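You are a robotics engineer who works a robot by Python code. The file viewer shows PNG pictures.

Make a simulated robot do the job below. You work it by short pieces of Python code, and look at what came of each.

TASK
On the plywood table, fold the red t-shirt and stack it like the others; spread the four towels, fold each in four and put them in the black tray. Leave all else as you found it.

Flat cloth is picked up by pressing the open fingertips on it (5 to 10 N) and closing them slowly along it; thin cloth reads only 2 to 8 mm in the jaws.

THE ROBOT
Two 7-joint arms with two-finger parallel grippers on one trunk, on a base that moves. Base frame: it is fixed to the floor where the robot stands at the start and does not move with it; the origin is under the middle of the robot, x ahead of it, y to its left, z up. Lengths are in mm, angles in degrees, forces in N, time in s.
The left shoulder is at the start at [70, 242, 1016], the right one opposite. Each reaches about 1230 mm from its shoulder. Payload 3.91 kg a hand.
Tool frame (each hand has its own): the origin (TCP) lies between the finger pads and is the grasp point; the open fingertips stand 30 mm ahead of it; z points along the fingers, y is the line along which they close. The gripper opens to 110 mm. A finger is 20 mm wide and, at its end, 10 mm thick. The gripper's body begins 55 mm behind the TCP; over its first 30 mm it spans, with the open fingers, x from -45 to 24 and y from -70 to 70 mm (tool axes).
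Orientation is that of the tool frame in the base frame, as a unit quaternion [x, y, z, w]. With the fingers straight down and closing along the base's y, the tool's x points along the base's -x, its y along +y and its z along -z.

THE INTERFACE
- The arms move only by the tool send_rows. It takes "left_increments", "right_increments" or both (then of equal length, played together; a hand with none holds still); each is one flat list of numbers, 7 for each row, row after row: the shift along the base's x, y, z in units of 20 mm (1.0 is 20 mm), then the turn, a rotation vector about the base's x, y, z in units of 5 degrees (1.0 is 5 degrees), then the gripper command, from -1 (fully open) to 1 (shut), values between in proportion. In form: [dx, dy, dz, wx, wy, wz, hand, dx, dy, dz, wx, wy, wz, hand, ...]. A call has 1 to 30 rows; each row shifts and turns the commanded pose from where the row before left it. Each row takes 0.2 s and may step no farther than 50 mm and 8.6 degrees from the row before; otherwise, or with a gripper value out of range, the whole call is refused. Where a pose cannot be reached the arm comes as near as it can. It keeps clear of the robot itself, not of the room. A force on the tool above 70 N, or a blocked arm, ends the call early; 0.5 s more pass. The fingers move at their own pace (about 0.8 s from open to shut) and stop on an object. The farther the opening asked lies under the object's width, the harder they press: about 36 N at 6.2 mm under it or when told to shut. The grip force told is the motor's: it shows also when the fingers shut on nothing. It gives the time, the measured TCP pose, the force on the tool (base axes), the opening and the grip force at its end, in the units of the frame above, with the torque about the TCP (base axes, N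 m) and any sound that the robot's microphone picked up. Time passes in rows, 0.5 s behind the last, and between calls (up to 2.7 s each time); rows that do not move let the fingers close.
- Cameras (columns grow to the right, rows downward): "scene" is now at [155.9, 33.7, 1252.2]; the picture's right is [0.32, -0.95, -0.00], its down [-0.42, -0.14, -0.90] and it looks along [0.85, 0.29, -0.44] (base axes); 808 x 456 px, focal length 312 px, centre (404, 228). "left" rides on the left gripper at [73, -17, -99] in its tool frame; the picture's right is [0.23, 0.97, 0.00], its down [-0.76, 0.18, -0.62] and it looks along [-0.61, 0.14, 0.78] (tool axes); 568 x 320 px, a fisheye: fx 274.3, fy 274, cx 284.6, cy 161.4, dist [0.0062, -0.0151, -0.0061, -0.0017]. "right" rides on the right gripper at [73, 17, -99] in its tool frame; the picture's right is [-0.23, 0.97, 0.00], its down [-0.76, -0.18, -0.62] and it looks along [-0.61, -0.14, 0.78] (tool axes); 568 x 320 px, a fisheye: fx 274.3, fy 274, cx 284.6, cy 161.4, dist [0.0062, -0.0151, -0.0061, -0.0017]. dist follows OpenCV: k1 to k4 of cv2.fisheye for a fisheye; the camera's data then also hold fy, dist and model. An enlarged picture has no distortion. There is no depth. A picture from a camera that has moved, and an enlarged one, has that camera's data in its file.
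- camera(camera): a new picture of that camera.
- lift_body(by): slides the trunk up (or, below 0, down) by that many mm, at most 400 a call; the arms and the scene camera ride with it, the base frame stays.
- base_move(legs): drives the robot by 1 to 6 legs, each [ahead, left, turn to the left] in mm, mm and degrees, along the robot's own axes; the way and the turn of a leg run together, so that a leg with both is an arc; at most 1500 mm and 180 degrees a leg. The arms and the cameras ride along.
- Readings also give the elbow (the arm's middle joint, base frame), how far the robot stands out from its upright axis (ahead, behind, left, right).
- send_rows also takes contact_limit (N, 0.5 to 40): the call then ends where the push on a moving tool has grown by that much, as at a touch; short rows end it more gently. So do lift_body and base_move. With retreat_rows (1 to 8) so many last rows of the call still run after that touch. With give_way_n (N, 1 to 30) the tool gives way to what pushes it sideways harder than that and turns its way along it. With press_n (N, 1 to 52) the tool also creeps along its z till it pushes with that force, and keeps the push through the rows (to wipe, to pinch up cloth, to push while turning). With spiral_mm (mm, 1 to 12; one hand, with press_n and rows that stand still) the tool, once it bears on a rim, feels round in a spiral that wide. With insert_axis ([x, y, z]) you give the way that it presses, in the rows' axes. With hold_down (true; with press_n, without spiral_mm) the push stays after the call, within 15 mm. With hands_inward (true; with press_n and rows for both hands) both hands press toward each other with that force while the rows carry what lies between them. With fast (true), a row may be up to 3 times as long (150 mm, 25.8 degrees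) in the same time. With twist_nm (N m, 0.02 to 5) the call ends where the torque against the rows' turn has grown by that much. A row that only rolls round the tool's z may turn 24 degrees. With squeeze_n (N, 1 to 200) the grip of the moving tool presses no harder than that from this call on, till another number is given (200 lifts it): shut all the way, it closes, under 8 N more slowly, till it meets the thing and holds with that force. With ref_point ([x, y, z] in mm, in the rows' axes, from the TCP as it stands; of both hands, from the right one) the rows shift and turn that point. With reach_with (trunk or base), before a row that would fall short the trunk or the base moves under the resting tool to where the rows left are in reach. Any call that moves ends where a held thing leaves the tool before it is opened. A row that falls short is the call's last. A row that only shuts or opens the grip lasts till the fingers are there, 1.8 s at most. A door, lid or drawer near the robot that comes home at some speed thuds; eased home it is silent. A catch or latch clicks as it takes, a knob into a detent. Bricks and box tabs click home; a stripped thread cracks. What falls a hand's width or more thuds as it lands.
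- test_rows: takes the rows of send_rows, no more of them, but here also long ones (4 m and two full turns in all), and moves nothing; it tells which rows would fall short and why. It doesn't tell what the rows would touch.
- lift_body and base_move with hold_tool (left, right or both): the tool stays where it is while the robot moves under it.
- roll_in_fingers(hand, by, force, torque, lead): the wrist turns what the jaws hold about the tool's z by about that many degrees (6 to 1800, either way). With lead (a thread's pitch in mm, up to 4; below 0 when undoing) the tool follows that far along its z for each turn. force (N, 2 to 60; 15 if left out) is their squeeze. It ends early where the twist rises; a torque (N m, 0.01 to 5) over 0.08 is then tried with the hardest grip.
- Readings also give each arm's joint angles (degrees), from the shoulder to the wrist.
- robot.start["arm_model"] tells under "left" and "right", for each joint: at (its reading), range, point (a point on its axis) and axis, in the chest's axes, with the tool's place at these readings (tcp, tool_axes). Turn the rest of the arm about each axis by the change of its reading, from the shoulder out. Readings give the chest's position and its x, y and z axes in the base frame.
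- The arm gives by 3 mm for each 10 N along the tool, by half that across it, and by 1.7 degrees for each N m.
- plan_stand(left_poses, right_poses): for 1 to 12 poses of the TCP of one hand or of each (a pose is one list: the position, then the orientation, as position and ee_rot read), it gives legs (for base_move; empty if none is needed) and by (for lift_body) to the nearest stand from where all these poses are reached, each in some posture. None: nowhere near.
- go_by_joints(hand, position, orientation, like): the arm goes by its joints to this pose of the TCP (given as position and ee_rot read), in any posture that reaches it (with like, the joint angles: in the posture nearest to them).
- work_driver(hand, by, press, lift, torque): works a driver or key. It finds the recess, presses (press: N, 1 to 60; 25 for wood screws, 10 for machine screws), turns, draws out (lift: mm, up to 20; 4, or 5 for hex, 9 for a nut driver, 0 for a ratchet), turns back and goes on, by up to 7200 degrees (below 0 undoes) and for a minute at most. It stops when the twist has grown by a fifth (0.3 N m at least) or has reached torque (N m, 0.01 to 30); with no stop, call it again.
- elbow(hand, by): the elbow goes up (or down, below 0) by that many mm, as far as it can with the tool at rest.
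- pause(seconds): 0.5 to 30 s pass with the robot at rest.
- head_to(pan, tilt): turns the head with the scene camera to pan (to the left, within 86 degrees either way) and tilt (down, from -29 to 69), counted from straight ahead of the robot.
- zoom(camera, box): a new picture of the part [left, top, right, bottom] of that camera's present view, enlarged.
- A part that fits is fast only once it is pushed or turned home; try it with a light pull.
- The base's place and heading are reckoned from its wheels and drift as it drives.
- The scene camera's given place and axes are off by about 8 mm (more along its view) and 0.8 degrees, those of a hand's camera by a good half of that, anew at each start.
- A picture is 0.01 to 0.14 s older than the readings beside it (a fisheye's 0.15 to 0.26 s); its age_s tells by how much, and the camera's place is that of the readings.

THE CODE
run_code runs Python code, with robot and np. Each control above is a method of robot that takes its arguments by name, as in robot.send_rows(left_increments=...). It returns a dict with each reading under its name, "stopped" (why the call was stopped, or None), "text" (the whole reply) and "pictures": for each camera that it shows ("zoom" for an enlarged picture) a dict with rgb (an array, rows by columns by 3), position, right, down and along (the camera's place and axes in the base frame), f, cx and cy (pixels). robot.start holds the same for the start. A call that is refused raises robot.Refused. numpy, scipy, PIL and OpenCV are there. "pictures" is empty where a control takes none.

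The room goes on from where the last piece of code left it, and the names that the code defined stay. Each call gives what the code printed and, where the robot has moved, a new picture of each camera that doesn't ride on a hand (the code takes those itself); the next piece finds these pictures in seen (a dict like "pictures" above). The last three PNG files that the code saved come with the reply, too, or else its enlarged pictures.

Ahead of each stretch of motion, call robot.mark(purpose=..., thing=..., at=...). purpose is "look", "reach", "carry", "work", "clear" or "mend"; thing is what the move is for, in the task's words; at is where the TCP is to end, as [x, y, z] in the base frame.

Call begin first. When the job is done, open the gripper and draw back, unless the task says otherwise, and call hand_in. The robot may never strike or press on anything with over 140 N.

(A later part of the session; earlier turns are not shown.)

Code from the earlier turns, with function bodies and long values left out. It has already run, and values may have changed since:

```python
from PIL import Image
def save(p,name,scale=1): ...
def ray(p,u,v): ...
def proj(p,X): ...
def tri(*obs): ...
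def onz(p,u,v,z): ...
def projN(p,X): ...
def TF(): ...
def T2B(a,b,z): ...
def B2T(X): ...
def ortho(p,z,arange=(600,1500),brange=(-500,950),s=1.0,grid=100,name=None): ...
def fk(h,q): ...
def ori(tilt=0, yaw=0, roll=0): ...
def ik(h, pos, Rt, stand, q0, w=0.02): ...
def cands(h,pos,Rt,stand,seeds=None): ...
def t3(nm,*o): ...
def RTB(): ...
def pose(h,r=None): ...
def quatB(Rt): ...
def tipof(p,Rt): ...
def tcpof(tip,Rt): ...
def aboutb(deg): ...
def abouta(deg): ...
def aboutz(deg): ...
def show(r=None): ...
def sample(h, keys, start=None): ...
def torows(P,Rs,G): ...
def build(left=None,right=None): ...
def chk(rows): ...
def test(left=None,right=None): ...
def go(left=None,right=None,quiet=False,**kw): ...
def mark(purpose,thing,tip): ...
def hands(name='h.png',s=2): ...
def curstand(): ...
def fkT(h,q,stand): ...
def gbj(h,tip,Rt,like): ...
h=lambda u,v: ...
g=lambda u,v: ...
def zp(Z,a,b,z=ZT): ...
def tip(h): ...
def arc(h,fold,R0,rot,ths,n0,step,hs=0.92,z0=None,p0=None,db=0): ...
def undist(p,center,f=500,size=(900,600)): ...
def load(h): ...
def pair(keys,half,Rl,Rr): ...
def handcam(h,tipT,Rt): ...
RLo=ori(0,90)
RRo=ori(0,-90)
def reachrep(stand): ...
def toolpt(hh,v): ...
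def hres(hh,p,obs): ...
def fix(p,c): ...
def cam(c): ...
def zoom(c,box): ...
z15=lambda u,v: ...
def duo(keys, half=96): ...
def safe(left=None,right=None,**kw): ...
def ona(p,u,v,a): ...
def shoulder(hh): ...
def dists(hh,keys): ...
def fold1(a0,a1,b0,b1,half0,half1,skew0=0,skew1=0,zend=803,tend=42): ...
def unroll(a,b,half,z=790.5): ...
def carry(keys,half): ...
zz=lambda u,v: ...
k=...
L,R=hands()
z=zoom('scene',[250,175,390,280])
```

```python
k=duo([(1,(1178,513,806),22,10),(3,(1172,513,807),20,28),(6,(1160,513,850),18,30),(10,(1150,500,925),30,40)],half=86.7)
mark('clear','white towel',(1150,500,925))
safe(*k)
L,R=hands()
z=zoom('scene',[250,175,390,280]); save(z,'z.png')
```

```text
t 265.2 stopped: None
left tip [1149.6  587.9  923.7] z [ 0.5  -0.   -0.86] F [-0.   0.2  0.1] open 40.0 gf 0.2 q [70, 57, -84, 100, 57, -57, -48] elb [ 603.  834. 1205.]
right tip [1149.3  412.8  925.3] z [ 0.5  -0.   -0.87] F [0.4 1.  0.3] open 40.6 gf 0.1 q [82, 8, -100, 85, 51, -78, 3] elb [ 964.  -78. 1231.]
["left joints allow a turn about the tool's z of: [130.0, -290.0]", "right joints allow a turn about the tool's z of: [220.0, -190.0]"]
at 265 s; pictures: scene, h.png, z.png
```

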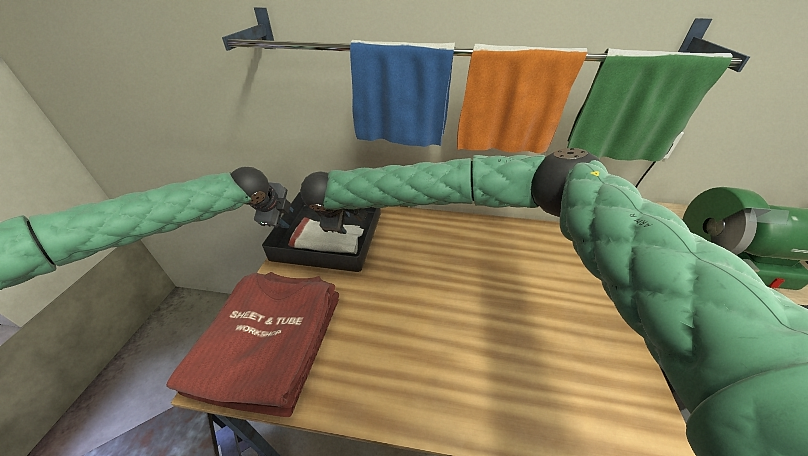

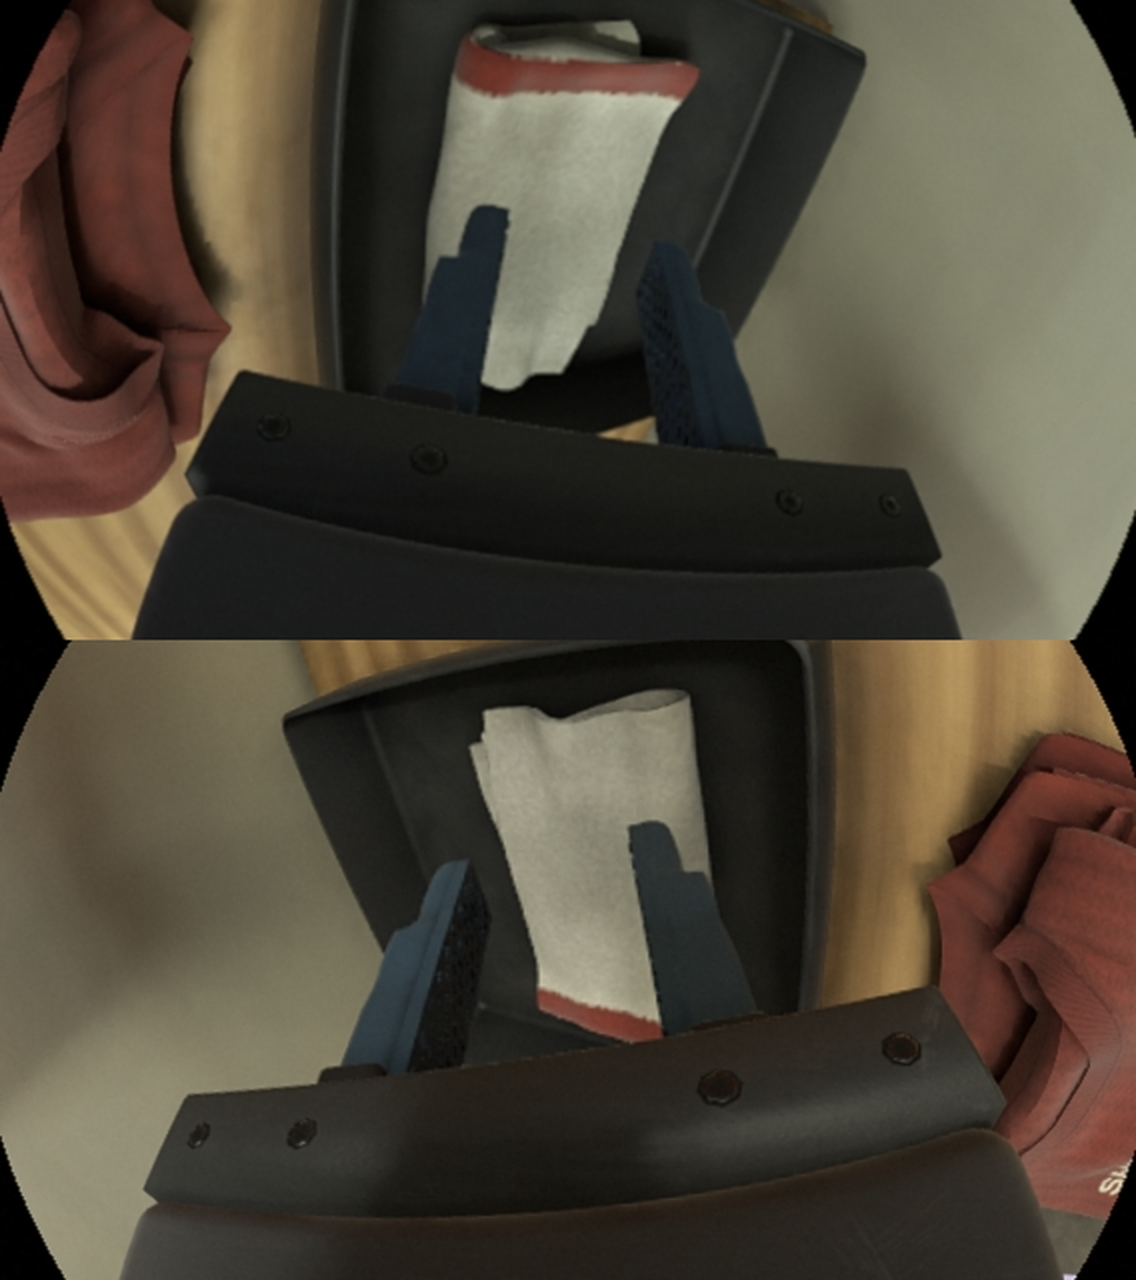

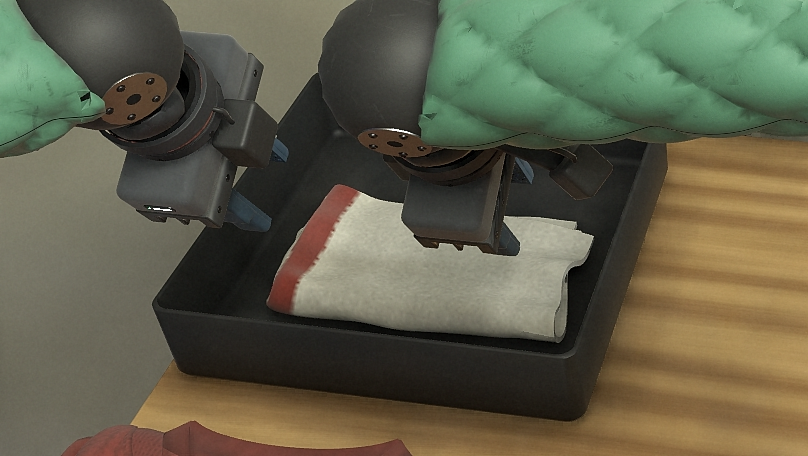

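```python
t3('top far-left',(z,338,184),(L,*h(698,68)))
t3('stripe inner far',(z,360,192),(L,*h(682,101)),(R,*g(538,989)))
t3('top far-right',(z,593,236),(R,*g(485,710)),(L,*h(563,372)))
t3('low far-right',(z,576,221),(R,*g(471,745)))
t3('fold right',(z,560,338),(R,*g(688,694)))
t3('fold left',(z,268,303),(L,*h(466,40)))
t3('stripe inner fold',(z,297,283),(L,*h(497,94)))
zb=zoom('scene',[335,95,475,174]); save(zb,'zb.png')
```

```text
top far-left [1293.  620.  805.] [0.5, 0.5]
stripe inner far [1290.  599.  803.] [1.4, 0.3, 1.3]
top far-right [1263.  393.  804.] [1.0, 1.4, 1.0]
low far-right [1277.  411.  805.] [0.6, 0.6]
fold right [1151.  393.  802.] [1.3, 1.3]
fold left [1156.  619.  802.] [2.2, 2.2]
stripe inner fold [1168.  599.  815.] [2.6, 2.6]
at 265 s; pictures: zb.png
```

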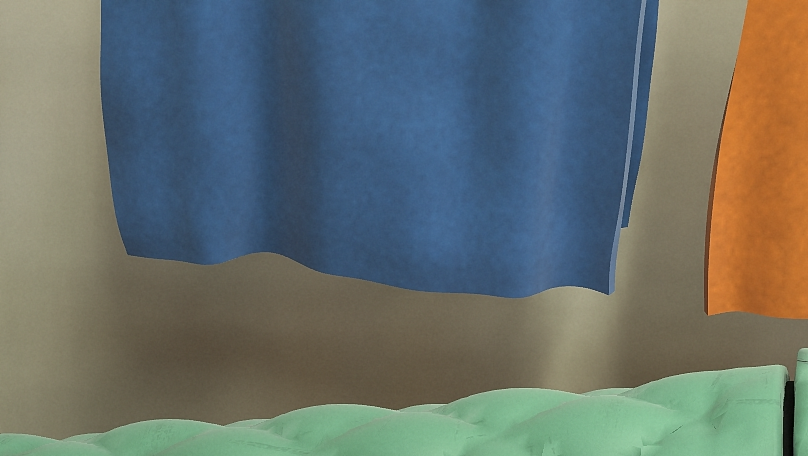

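```python
print(ona(zb,128,254,1255),ona(zb,611,293,1250))
k=duo([(6,(1140,420,975),68,48),(12,(1160,320,1040),106,56),(17,(1195,272,1085),135,56)],half=94)
test(*k);print(dists('left',k[0]),dists('right',k[1]))
```

```text
[1255.  382. 1142.] [1250.  154. 1143.]
left 17 rows, max step 20.3 max turn 6.3
right 17 rows, max step 20.2 max turn 6.3
every row is in reach
[737. 714. 694. 676. 662. 651. 644. 639. 639. 642. 650. 661. 675. 691. 709. 730. 753. 777.] [826. 801. 779. 759. 742. 727. 714. 704. 697. 692. 691. 694. 701. 710. 723. 737. 755. 774.]
at 265 s; pictures: scene
```

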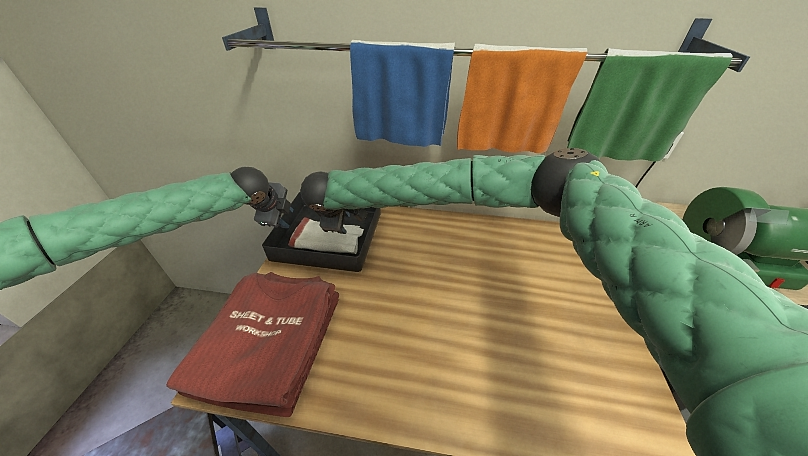

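```python
k=duo([(6,(1140,418,975),68,48),(12,(1160,316,1040),106,56),(17,(1195,268,1085),135,56)],half=96)
mark('reach','blue towel',(1195,268,1085))
safe(*k)
L,R=hands()
zb=zoom('scene',[335,95,475,174]); save(zb,'zb.png')
```

```text
t 269.8 stopped: None
left tip [1195.4  363.6 1084.5] z [ 0.71 -0.    0.71] F [-0.9  0.7 -0.2] open 55.1 gf 0.2 q [42, 34, -64, 93, -95, -61, 39] elb [644. 678. 979.]
right tip [1195.9  172.  1084.7] z [ 0.71 -0.    0.71] F [1.7 1.9 0.9] open 54.6 gf 0.0 q [75, 27, -112, 94, -61, -104, 25] elb [ 932. -260. 1173.]
["left joints allow a turn about the tool's z of: [210.0, -130.0]", "right joints allow a turn about the tool's z of: [150.0, -200.0]"]
at 270 s; pictures: scene, h.png, zb.png
```

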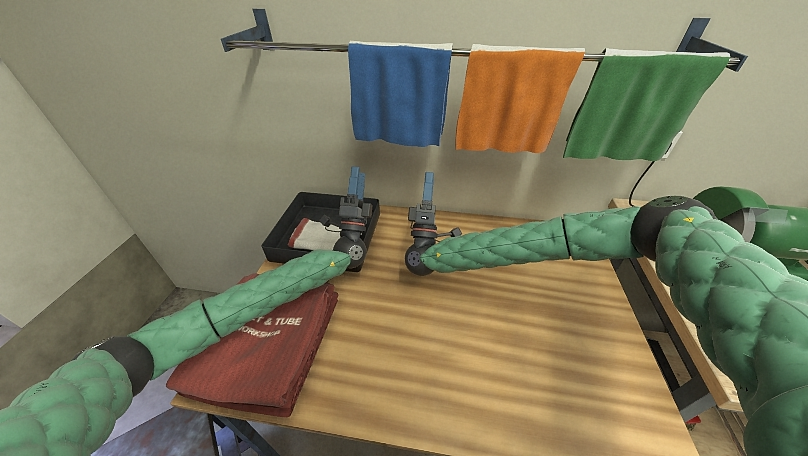

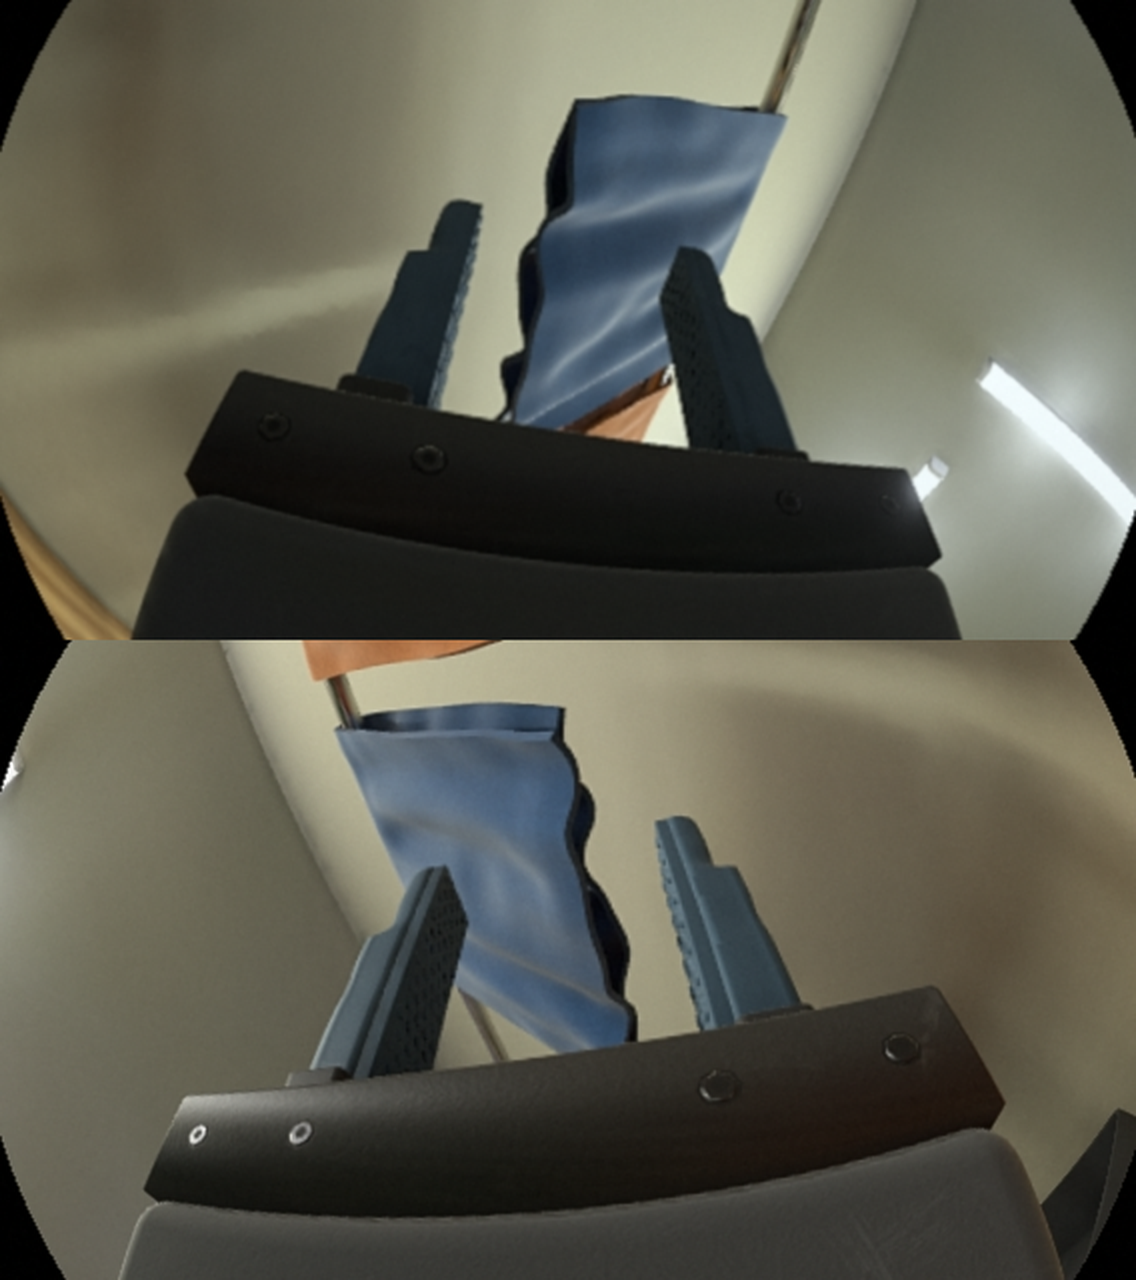

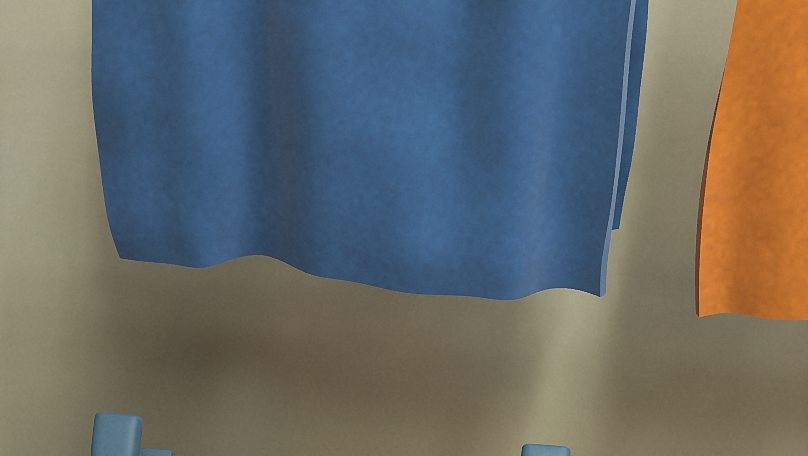

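```python
cl=t3('L',(zb,120,258),(L,*h(577,100)))
cr=t3('R',(zb,601,296),(R,*g(555,739)))
t3('Rback',(zb,618,229),(R,*g(565,709)))
zl=zoom('left',[250,30,330,130]);zr=zoom('right',[250,20,330,120])
a=np.asarray(zl['rgb']).astype(float);b=np.asarray(zr['rgb']).astype(float);n=min(len(a),len(b))
Image.fromarray((255*(np.hstack([a[:n],b[:n]])/255)**0.6).astype(np.uint8)).save('zz.png');print(a.shape,b.shape)
```

```text
L [1257.  383. 1141.] [0.2, 0.2]
R [1254.  155. 1140.] [0.8, 0.8]
Rback [1281.  151. 1160.] [1.1, 1.1]
(568, 568, 3) (568, 568, 3)
at 270 s; pictures: zz.png
```

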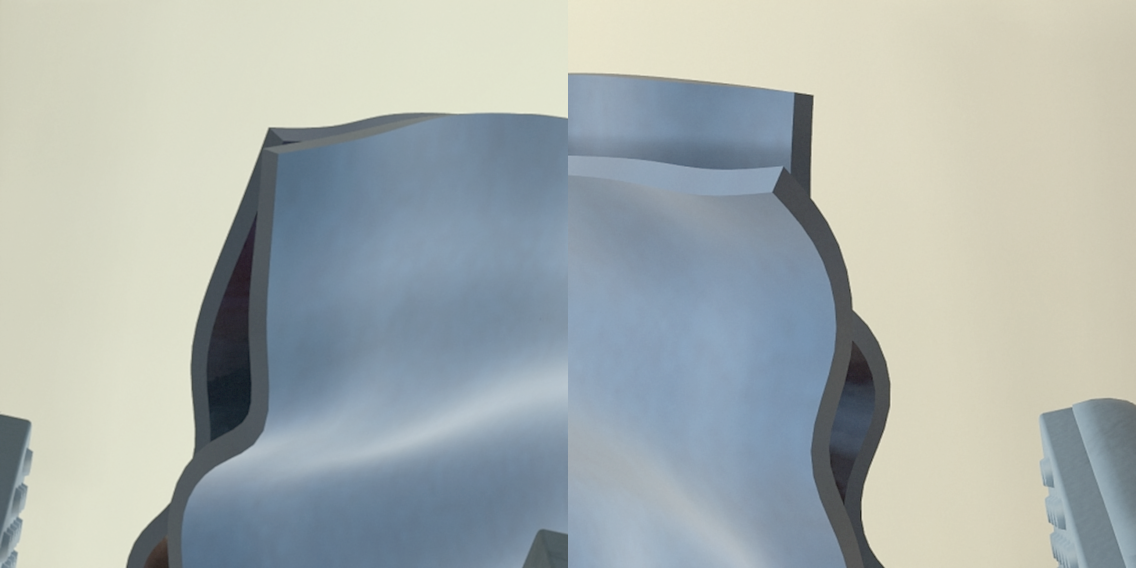

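```python
UL=aboutb(135)@RLo;UR=aboutb(135)@RRo
def railgrip(El,Er):
    f=lambda E,U:[(3,np.array(E)+[-15,0,-14],U),(6,np.array(E)+[18,0,18],U),(10,np.array(E)+[10,0,20],U,0),(12,None)]
    return f(El,UL),f(Er,UR)
mark('reach','blue towel',(1267,269,1160))
safe(*railgrip((1257,366,1141),(1256,172,1140)))
L,R=hands()
```

```text
t 273.2 stopped: None
left tip [1266.5  366.5 1160.8] z [0.71 0.   0.7 ] F [-1.1  0.7 -0.2] open 3.1 gf 36.0 q [49, 30, -61, 88, -92, -54, 39] elb [ 695.  658. 1009.]
right tip [1265.6  172.3 1160.3] z [0.71 0.   0.71] F [1.6 1.7 1.2] open 2.9 gf 36.1 q [77, 28, -105, 90, -60, -94, 26] elb [ 937. -267. 1197.]
["left joints allow a turn about the tool's z of: [210.0, -130.0]", "right joints allow a turn about the tool's z of: [150.0, -220.0]"]
at 274 s; pictures: scene, h.png
```

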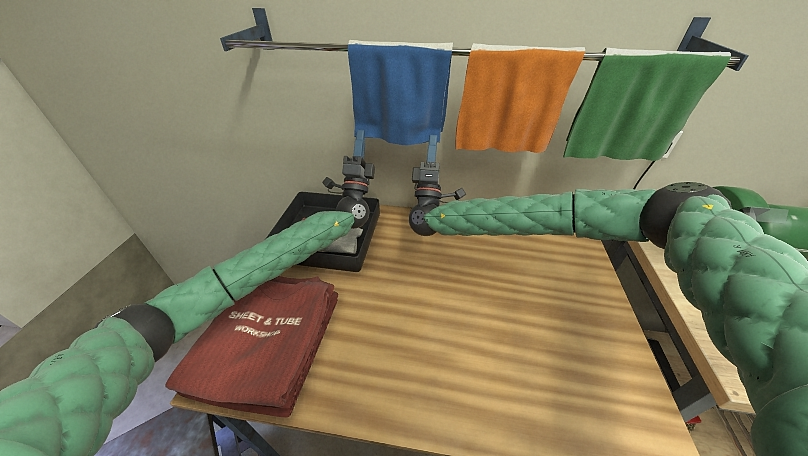

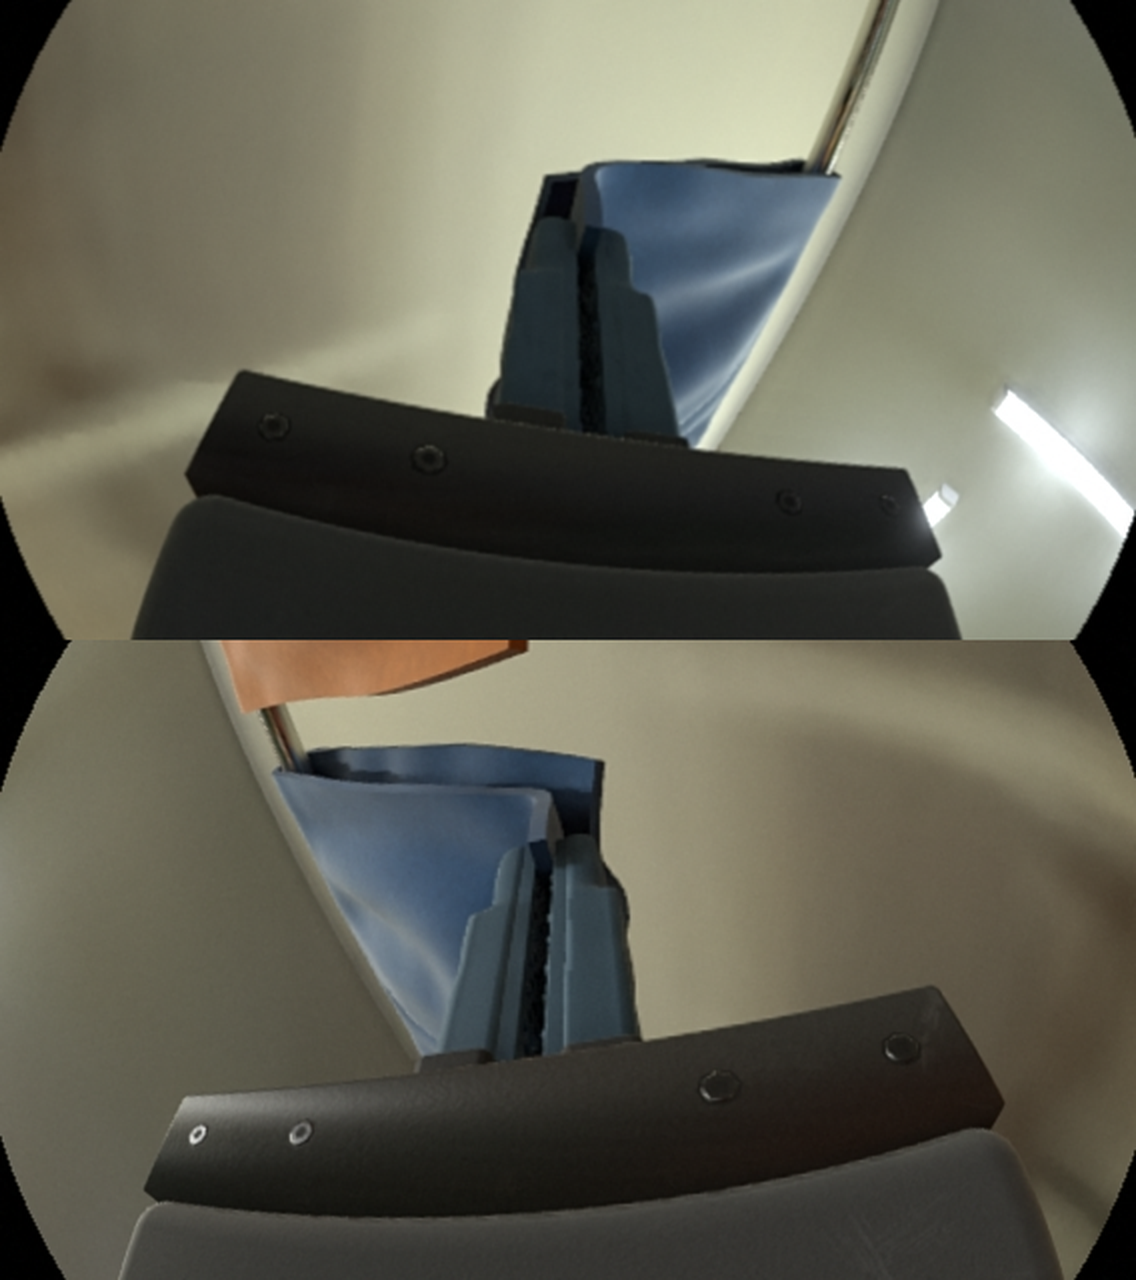

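```python
k=duo([(3,(1190,269,1165),131),(6,(1085,269,1220),116),(10,(990,269,1315),96),(13,(930,265,1390),80)],half=99)
print(dists('left',k[0]),dists('right',k[1]))
mark('carry','blue towel',(930,265,1390))
safe(*k)
```

```text
[806. 781. 753. 721. 669. 610. 556. 511. 470. 435. 406. 384. 370. 366.] [797. 773. 746. 718. 670. 616. 568. 529. 494. 465. 442. 425. 415. 412.]
left hand would fall short: row 11, 12, 13 (row 11: joint 4 at its end (1 is at the shoulder); short by 10.0 mm and 1.0 degrees; the last pose is in reach with the trunk moved by -100.0 mm; with reach_with the robot looks for a place from which the rows are in reach)
Traceback (most recent call last):
  File "code97", line 4, in <module>
    safe(*k)
    ~~~~^^^^
  File "code63", line 6, in safe
    print(t);raise RuntimeError('not in reach')
             ^^^^^^^^^^^^^^^^^^^^^^^^^^^^^^^^^^
RuntimeError: not in reach
at 274 s; pictures: scene
```

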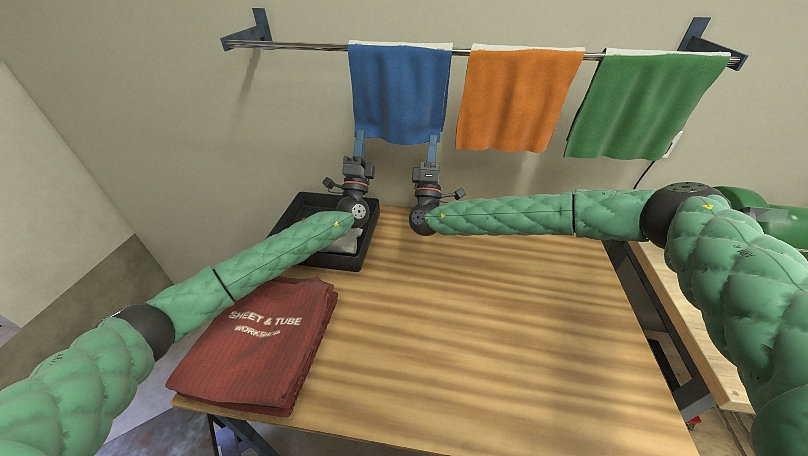

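```python
k=duo([(3,(1190,269,1167),124),(6,(1095,269,1225),104),(10,(1000,269,1322),76),(13,(940,265,1402),55)],half=99)
print(dists('left',k[0]),dists('right',k[1]))
mark('carry','blue towel',(940,265,1402))
safe(*k)
```

```text
[806. 772. 735. 697. 643. 586. 536. 494. 461. 438. 425. 423. 431. 448.] [797. 764. 730. 695. 646. 594. 549. 513. 485. 466. 457. 457. 464. 480.]
t 277.4 stopped: None
left tip [ 939.   363.3 1402.8] z [ 0.82  0.   -0.57] F [-0.2  0.1 -0.5] open 2.9 gf 36.3 q [80, 46, -46, 138, 56, -105, -26] elb [ 697.  785. 1274.]
right tip [ 938.2  165.5 1403.1] z [ 0.82 -0.   -0.57] F [0.8 1.5 0.2] open 2.6 gf 35.6 q [104, 31, -73, 134, 60, -116, 8] elb [ 925. -297. 1444.]
["left joints allow a turn about the tool's z of: [150.0, -200.0]", "right joints allow a turn about the tool's z of: [160.0, -190.0]"]
at 278 s; pictures: scene
```

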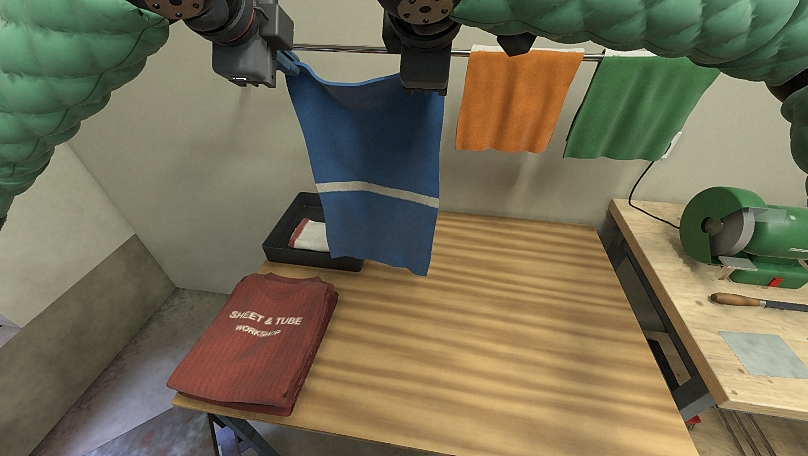

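```python
k=duo([(3,(975,250,1385),54),(8,(1120,200,1310),51),(11,(1185,178,1270),50),(13,(1196,175,1262),50)],half=102)
mark('carry','blue towel',(1196,175,1262))
safe(*k)
p1=cam('scene');L,R=hands()
```

```text
t 281.6 stopped: None
left tip [1196.9  277.8 1261.4] z [ 0.77 -0.   -0.64] F [-0.2 -0.  -0.3] open 2.9 gf 36.2 q [74, 30, -60, 109, 39, -88, -35] elb [ 788.  673. 1203.]
right tip [1197.    74.4 1261.5] z [ 0.76 -0.   -0.65] F [0.8 1.3 0.2] open 2.6 gf 36.3 q [99, 45, -90, 115, 49, -84, -10] elb [ 882. -408. 1377.]
["left joints allow a turn about the tool's z of: [180.0, -220.0]", "right joints allow a turn about the tool's z of: [260.0, -190.0]"]
at 282 s; pictures: scene, h.png
```

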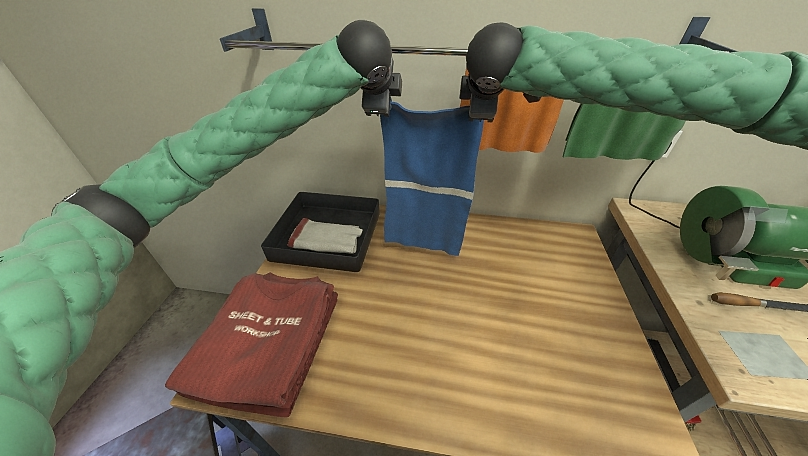

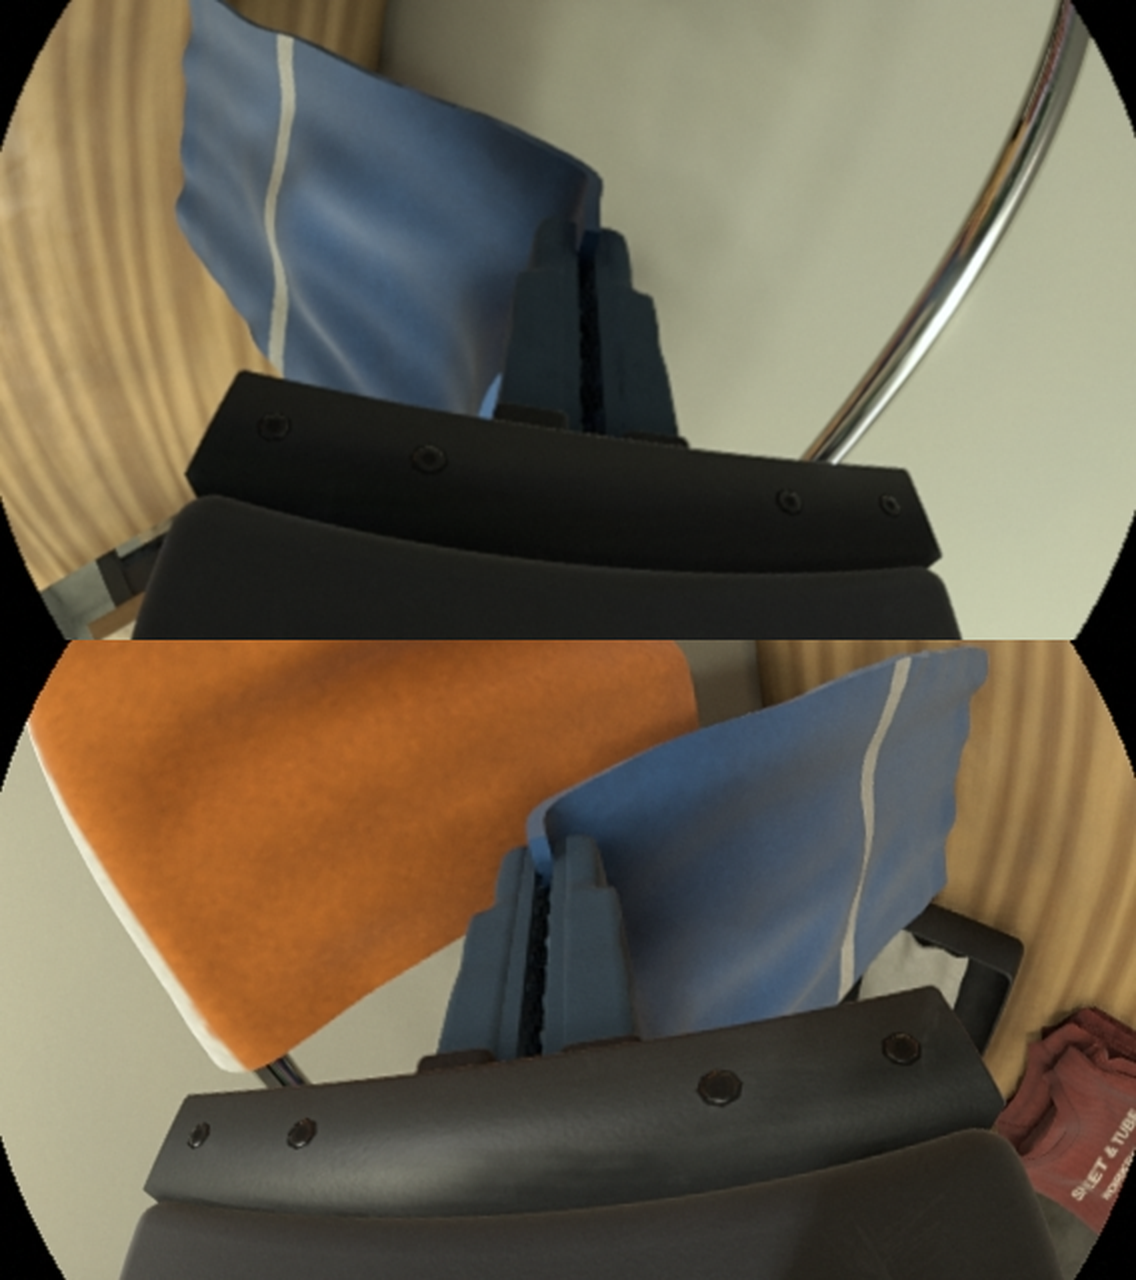

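```python
def lay(b,half=102):
    return duo([(2,(1165,b,1225),46),(6,(1070,b,1145),37),(11,(948,b,1020),24),(15,(848,b,912),22),(18,(780,b,842),30),(21,(738,b,800),40)],half=half)
mark('work','blue towel',(738,175,800))
safe(*lay(175))
p=cam('scene');ortho(p,784,(650,1300),(-100,450),1.5,50,'o.png');L,R=hands()
```

```text
t 287.8 stopped: None
left tip [736.7 278.2 800.3] z [ 0.64 -0.   -0.77] F [0.  0.  0.1] open 2.9 gf 36.1 q [30, 49, -88, 140, -8, -86, -8] elb [498. 769. 985.]
right tip [738.2  71.1 799.5] z [ 0.64  0.   -0.76] F [0.7 1.4 0.4] open 2.6 gf 35.3 q [59, 36, -122, 140, 2, -105, 32] elb [ 850. -348. 1065.]
["left joints allow a turn about the tool's z of: [210.0, -250.0]", "right joints allow a turn about the tool's z of: [230.0, -230.0]"]
at 288 s; pictures: scene, o.png, h.png
```

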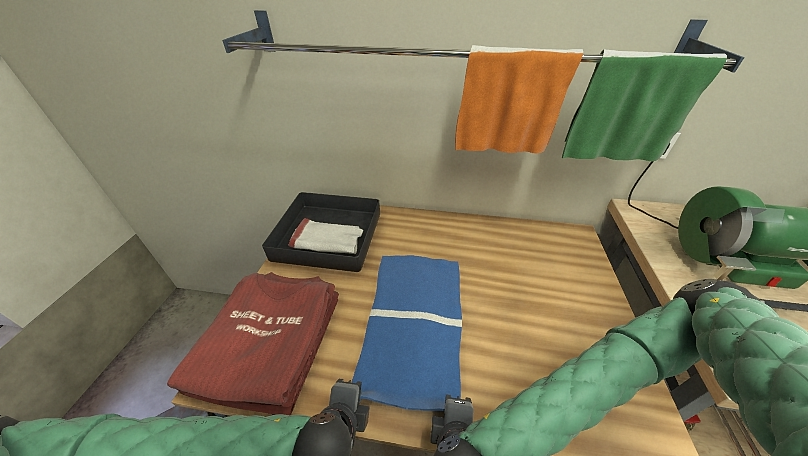

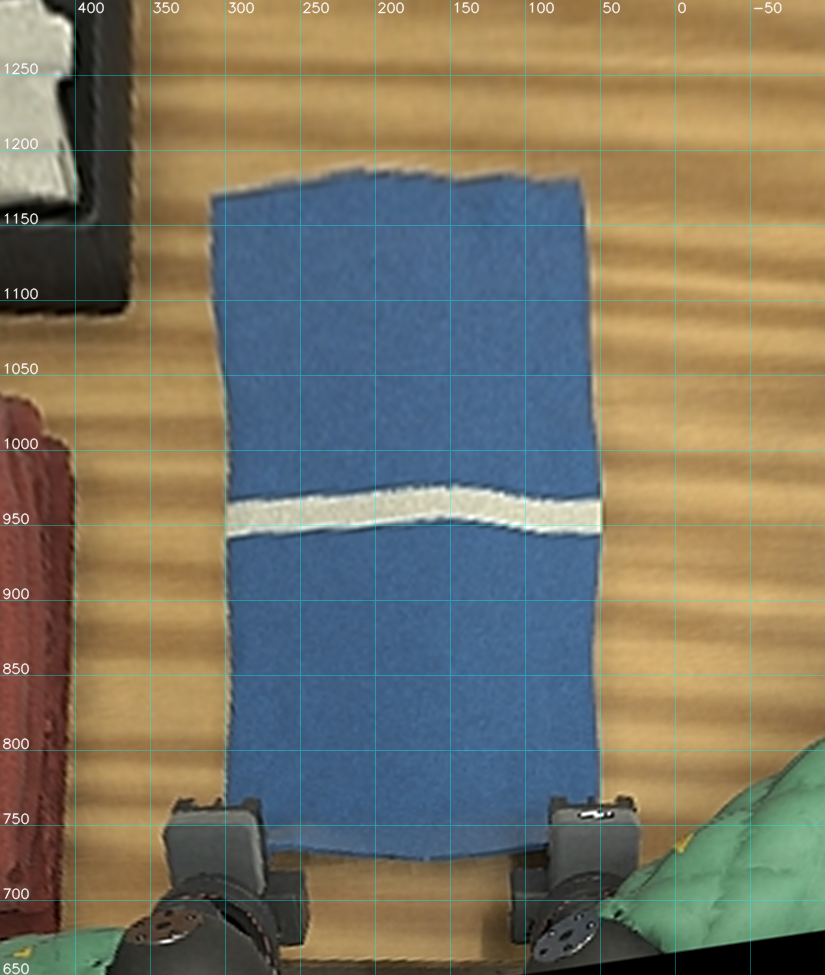

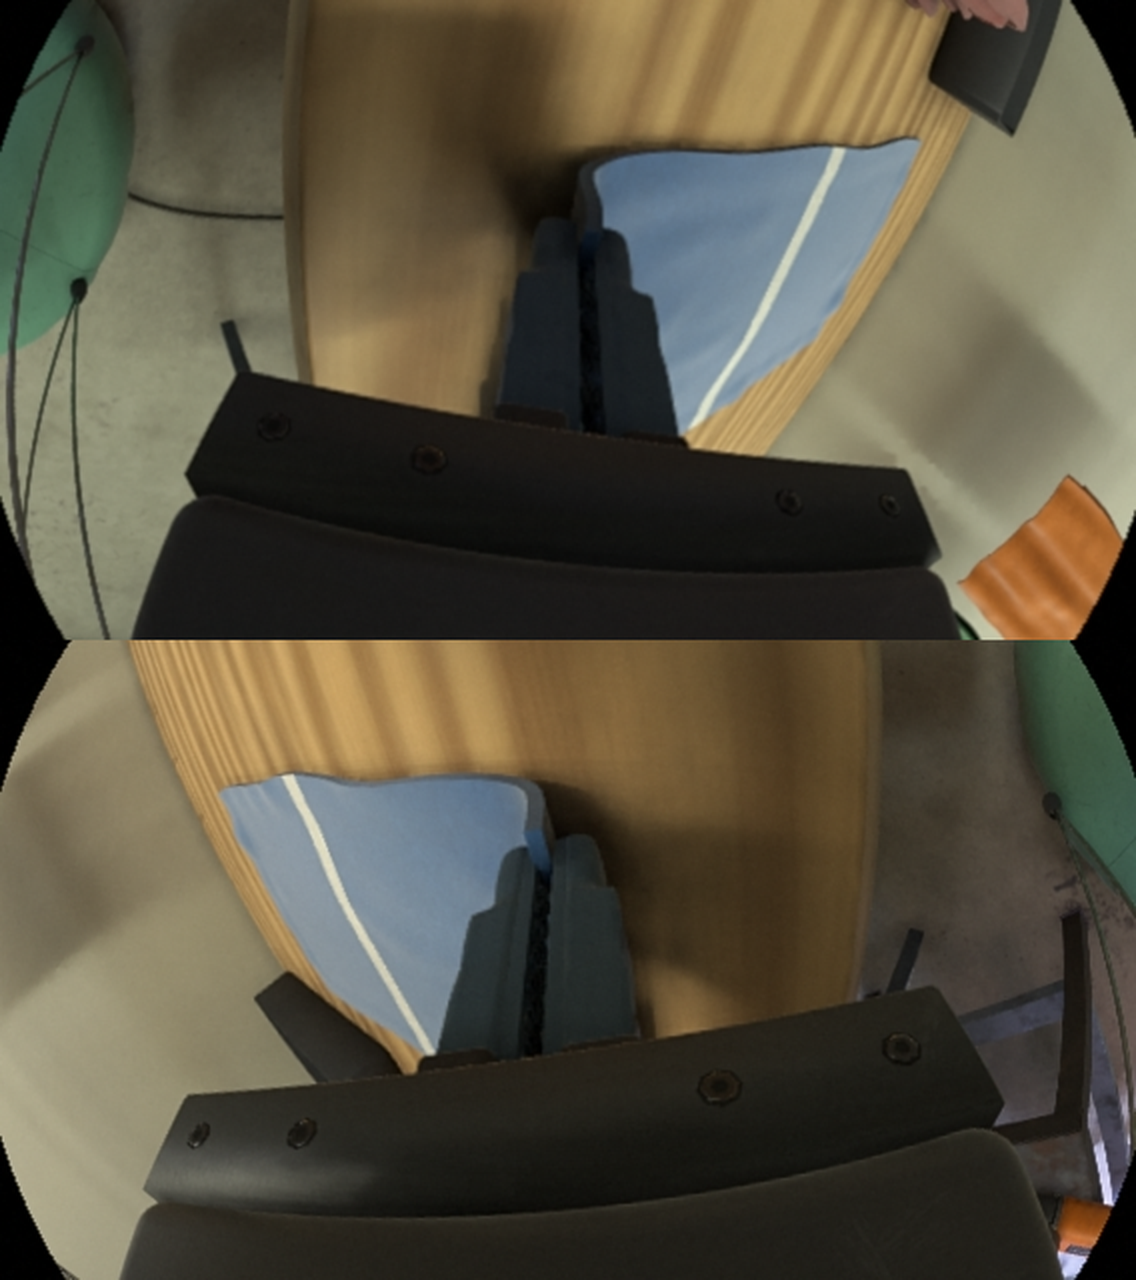

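```python
def letgo(b,half=102):
    return duo([(1,(737,b,794),40),(3,(739,b,797),40,14),(5,(715,b,801),40,20),(7,(720,b,824),37,26)],half=half)
def addk(k1,k2): return k1[0]+k2[0],k1[1]+k2[1]
mark('clear','blue towel',(720,175,824))
k=addk(letgo(175),duo([(10,(790,175,862),24,36),(13,(890,174,865),8,46),(15,(948,174,850),0,50)],half=101))
safe(*k)
p=cam('scene');ortho(p,787,(650,1300),(-100,450),1.5,50,'o.png');L,R=hands()
```

```text
t 292.0 stopped: None
left tip [950.2 273.6 848.9] z [-0.    0.01 -1.  ] F [ 0.3 -0.2  0.3] open 49.7 gf 0.1 q [50, 35, -70, 113, 58, -97, -28] elb [ 678.  696. 1030.]
right tip [948.9  73.8 848.2] z [-0.  0. -1.] F [-0.3  0.3 -0.2] open 50.4 gf 0.0 q [74, 44, -100, 119, 69, -77, -4] elb [ 871. -408. 1196.]
["left joints allow a turn about the tool's z of: [150.0, -210.0]", "right joints allow a turn about the tool's z of: [200.0, -170.0]"]
at 292 s; pictures: scene, o.png, h.png
```

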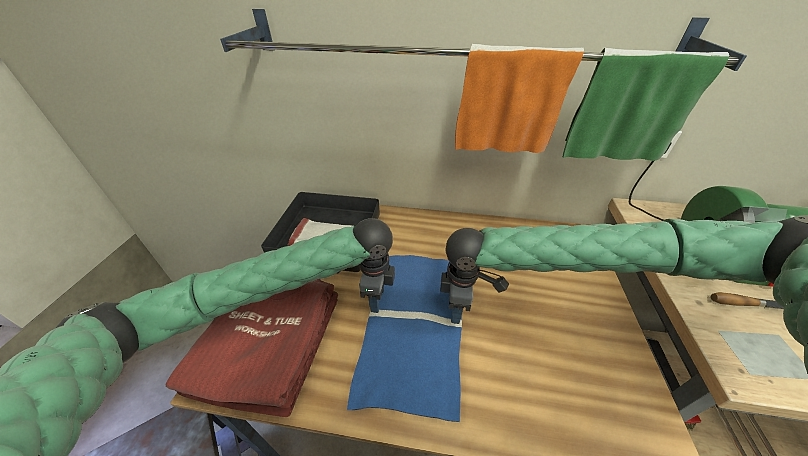

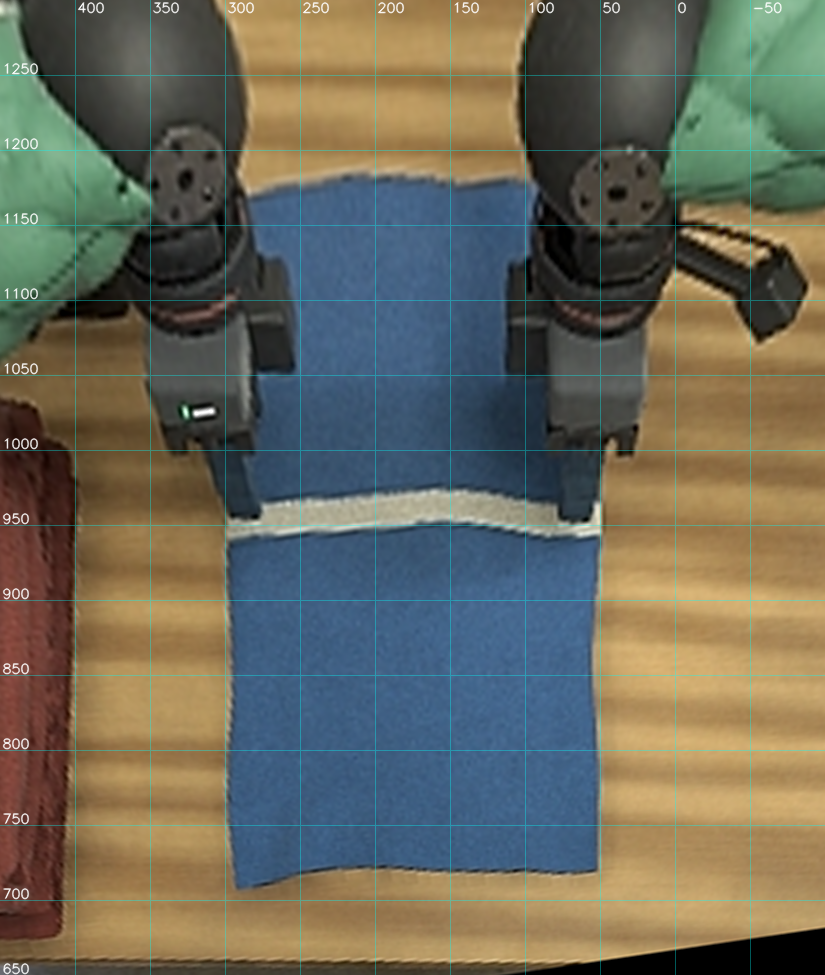

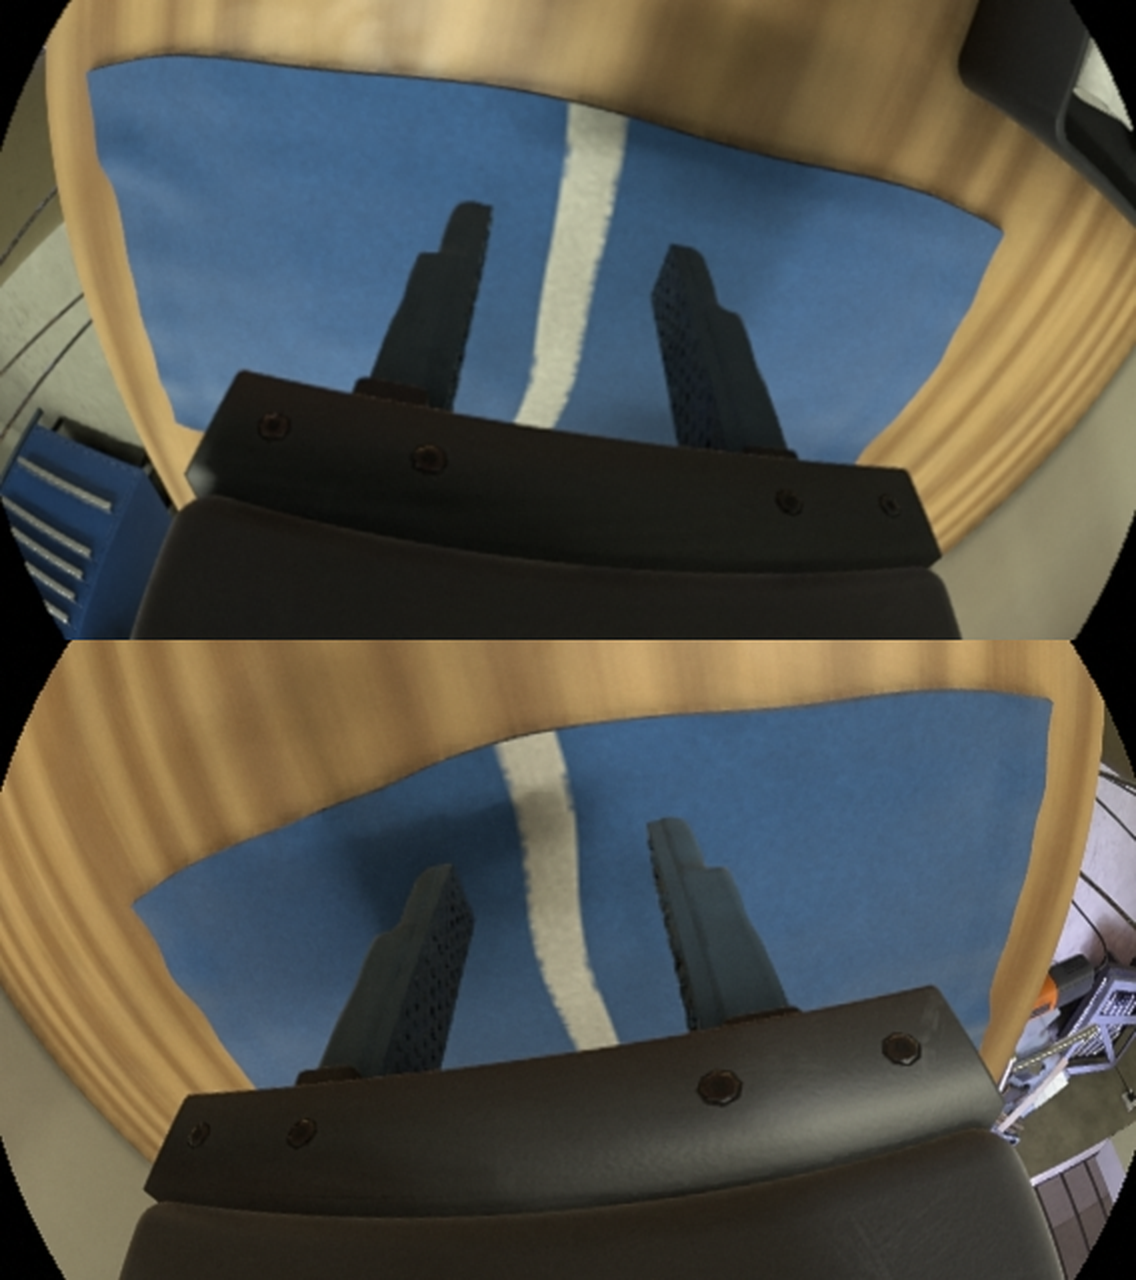

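```python
def oz(p,uv,z=786): return B2T(onz(p,*uv,z)).round(1)[:2]
for zz in (785,788):
    print('z',zz)
    print('L near',oz(L,h(88,72),zz),'far',oz(L,h(1002,232),zz),'stripe',oz(L,h(569,102),zz),oz(L,h(628,117),zz))
    print('R near',oz(R,g(1052,701),zz),'far',oz(R,g(133,906),zz),'stripe',oz(R,g(556,731),zz),oz(R,g(496,744),zz))
```

```text
z 785
L near [719.7 292.7] far [1161.8  304.1] stripe [942.5 297. ] [964.4 296.4]
R near [715.6  55.5] far [1177.9   64.1] stripe [943.4  50.8] [965.4  50.3]
z 788
L near [723.  293.5] far [1158.3  304.7] stripe [942.4 297.8] [963.8 297.2]
R near [718.9  54.7] far [1174.1   63.2] stripe [943.2  50.1] [964.8  49.6]
at 292 s; pictures: none, as the robot has not moved
```

```python
def pinch(pl,pr,Rl,Rr,op=44,n=3,force=7):
    go([(n,pl,Rl,op)],[(n,pr,Rr,op)],quiet=True)
    go([(3,None)],[(3,None)],press_n=force)
    go([(7,None,None,0),(9,None)],[(7,None,None,0),(9,None)],press_n=force)
mark('reach','blue towel',(943,174,784))
pinch((942,277,786),(945,70,786),RLo,RRo)
L,R=hands()
```

```text
t 294.8 stopped: None
left tip [941.1 276.6 783.8] z [ 0.  0. -1.] F [1.8 0.1 7.1] open 43.4 gf 0.1 q [47, 36, -72, 110, 54, -92, -30] elb [ 657.  694. 1007.]
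right tip [944.   70.1 783.7] z [-0.  0. -1.] F [-0.3 -0.9  7.7] open 42.9 gf 1.0 q [69, 43, -102, 115, 64, -74, -5] elb [ 863. -402. 1161.]
["left joints allow a turn about the tool's z of: [150.0, -230.0]", "right joints allow a turn about the tool's z of: [210.0, -180.0]"]
t 303.8 stopped: None
left tip [941.7 276.5 783.9] z [ 0. -0. -1.] F [-0.1  1.   6.5] open 5.5 gf 8.1 q [46, 35, -72, 110, 54, -92, -30] elb [ 657.  694. 1007.]
right tip [944.9  70.  783.7] z [ 0.    0.01 -1.  ] F [1.8 0.4 7.4] open 4.2 gf 36.6 q [69, 44, -101, 115, 64, -74, -5] elb [ 863. -403. 1161.]
["left joints allow a turn about the tool's z of: [150.0, -230.0]", "right joints allow a turn about the tool's z of: [210.0, -180.0]"]
at 304 s; pictures: scene, h.png
```

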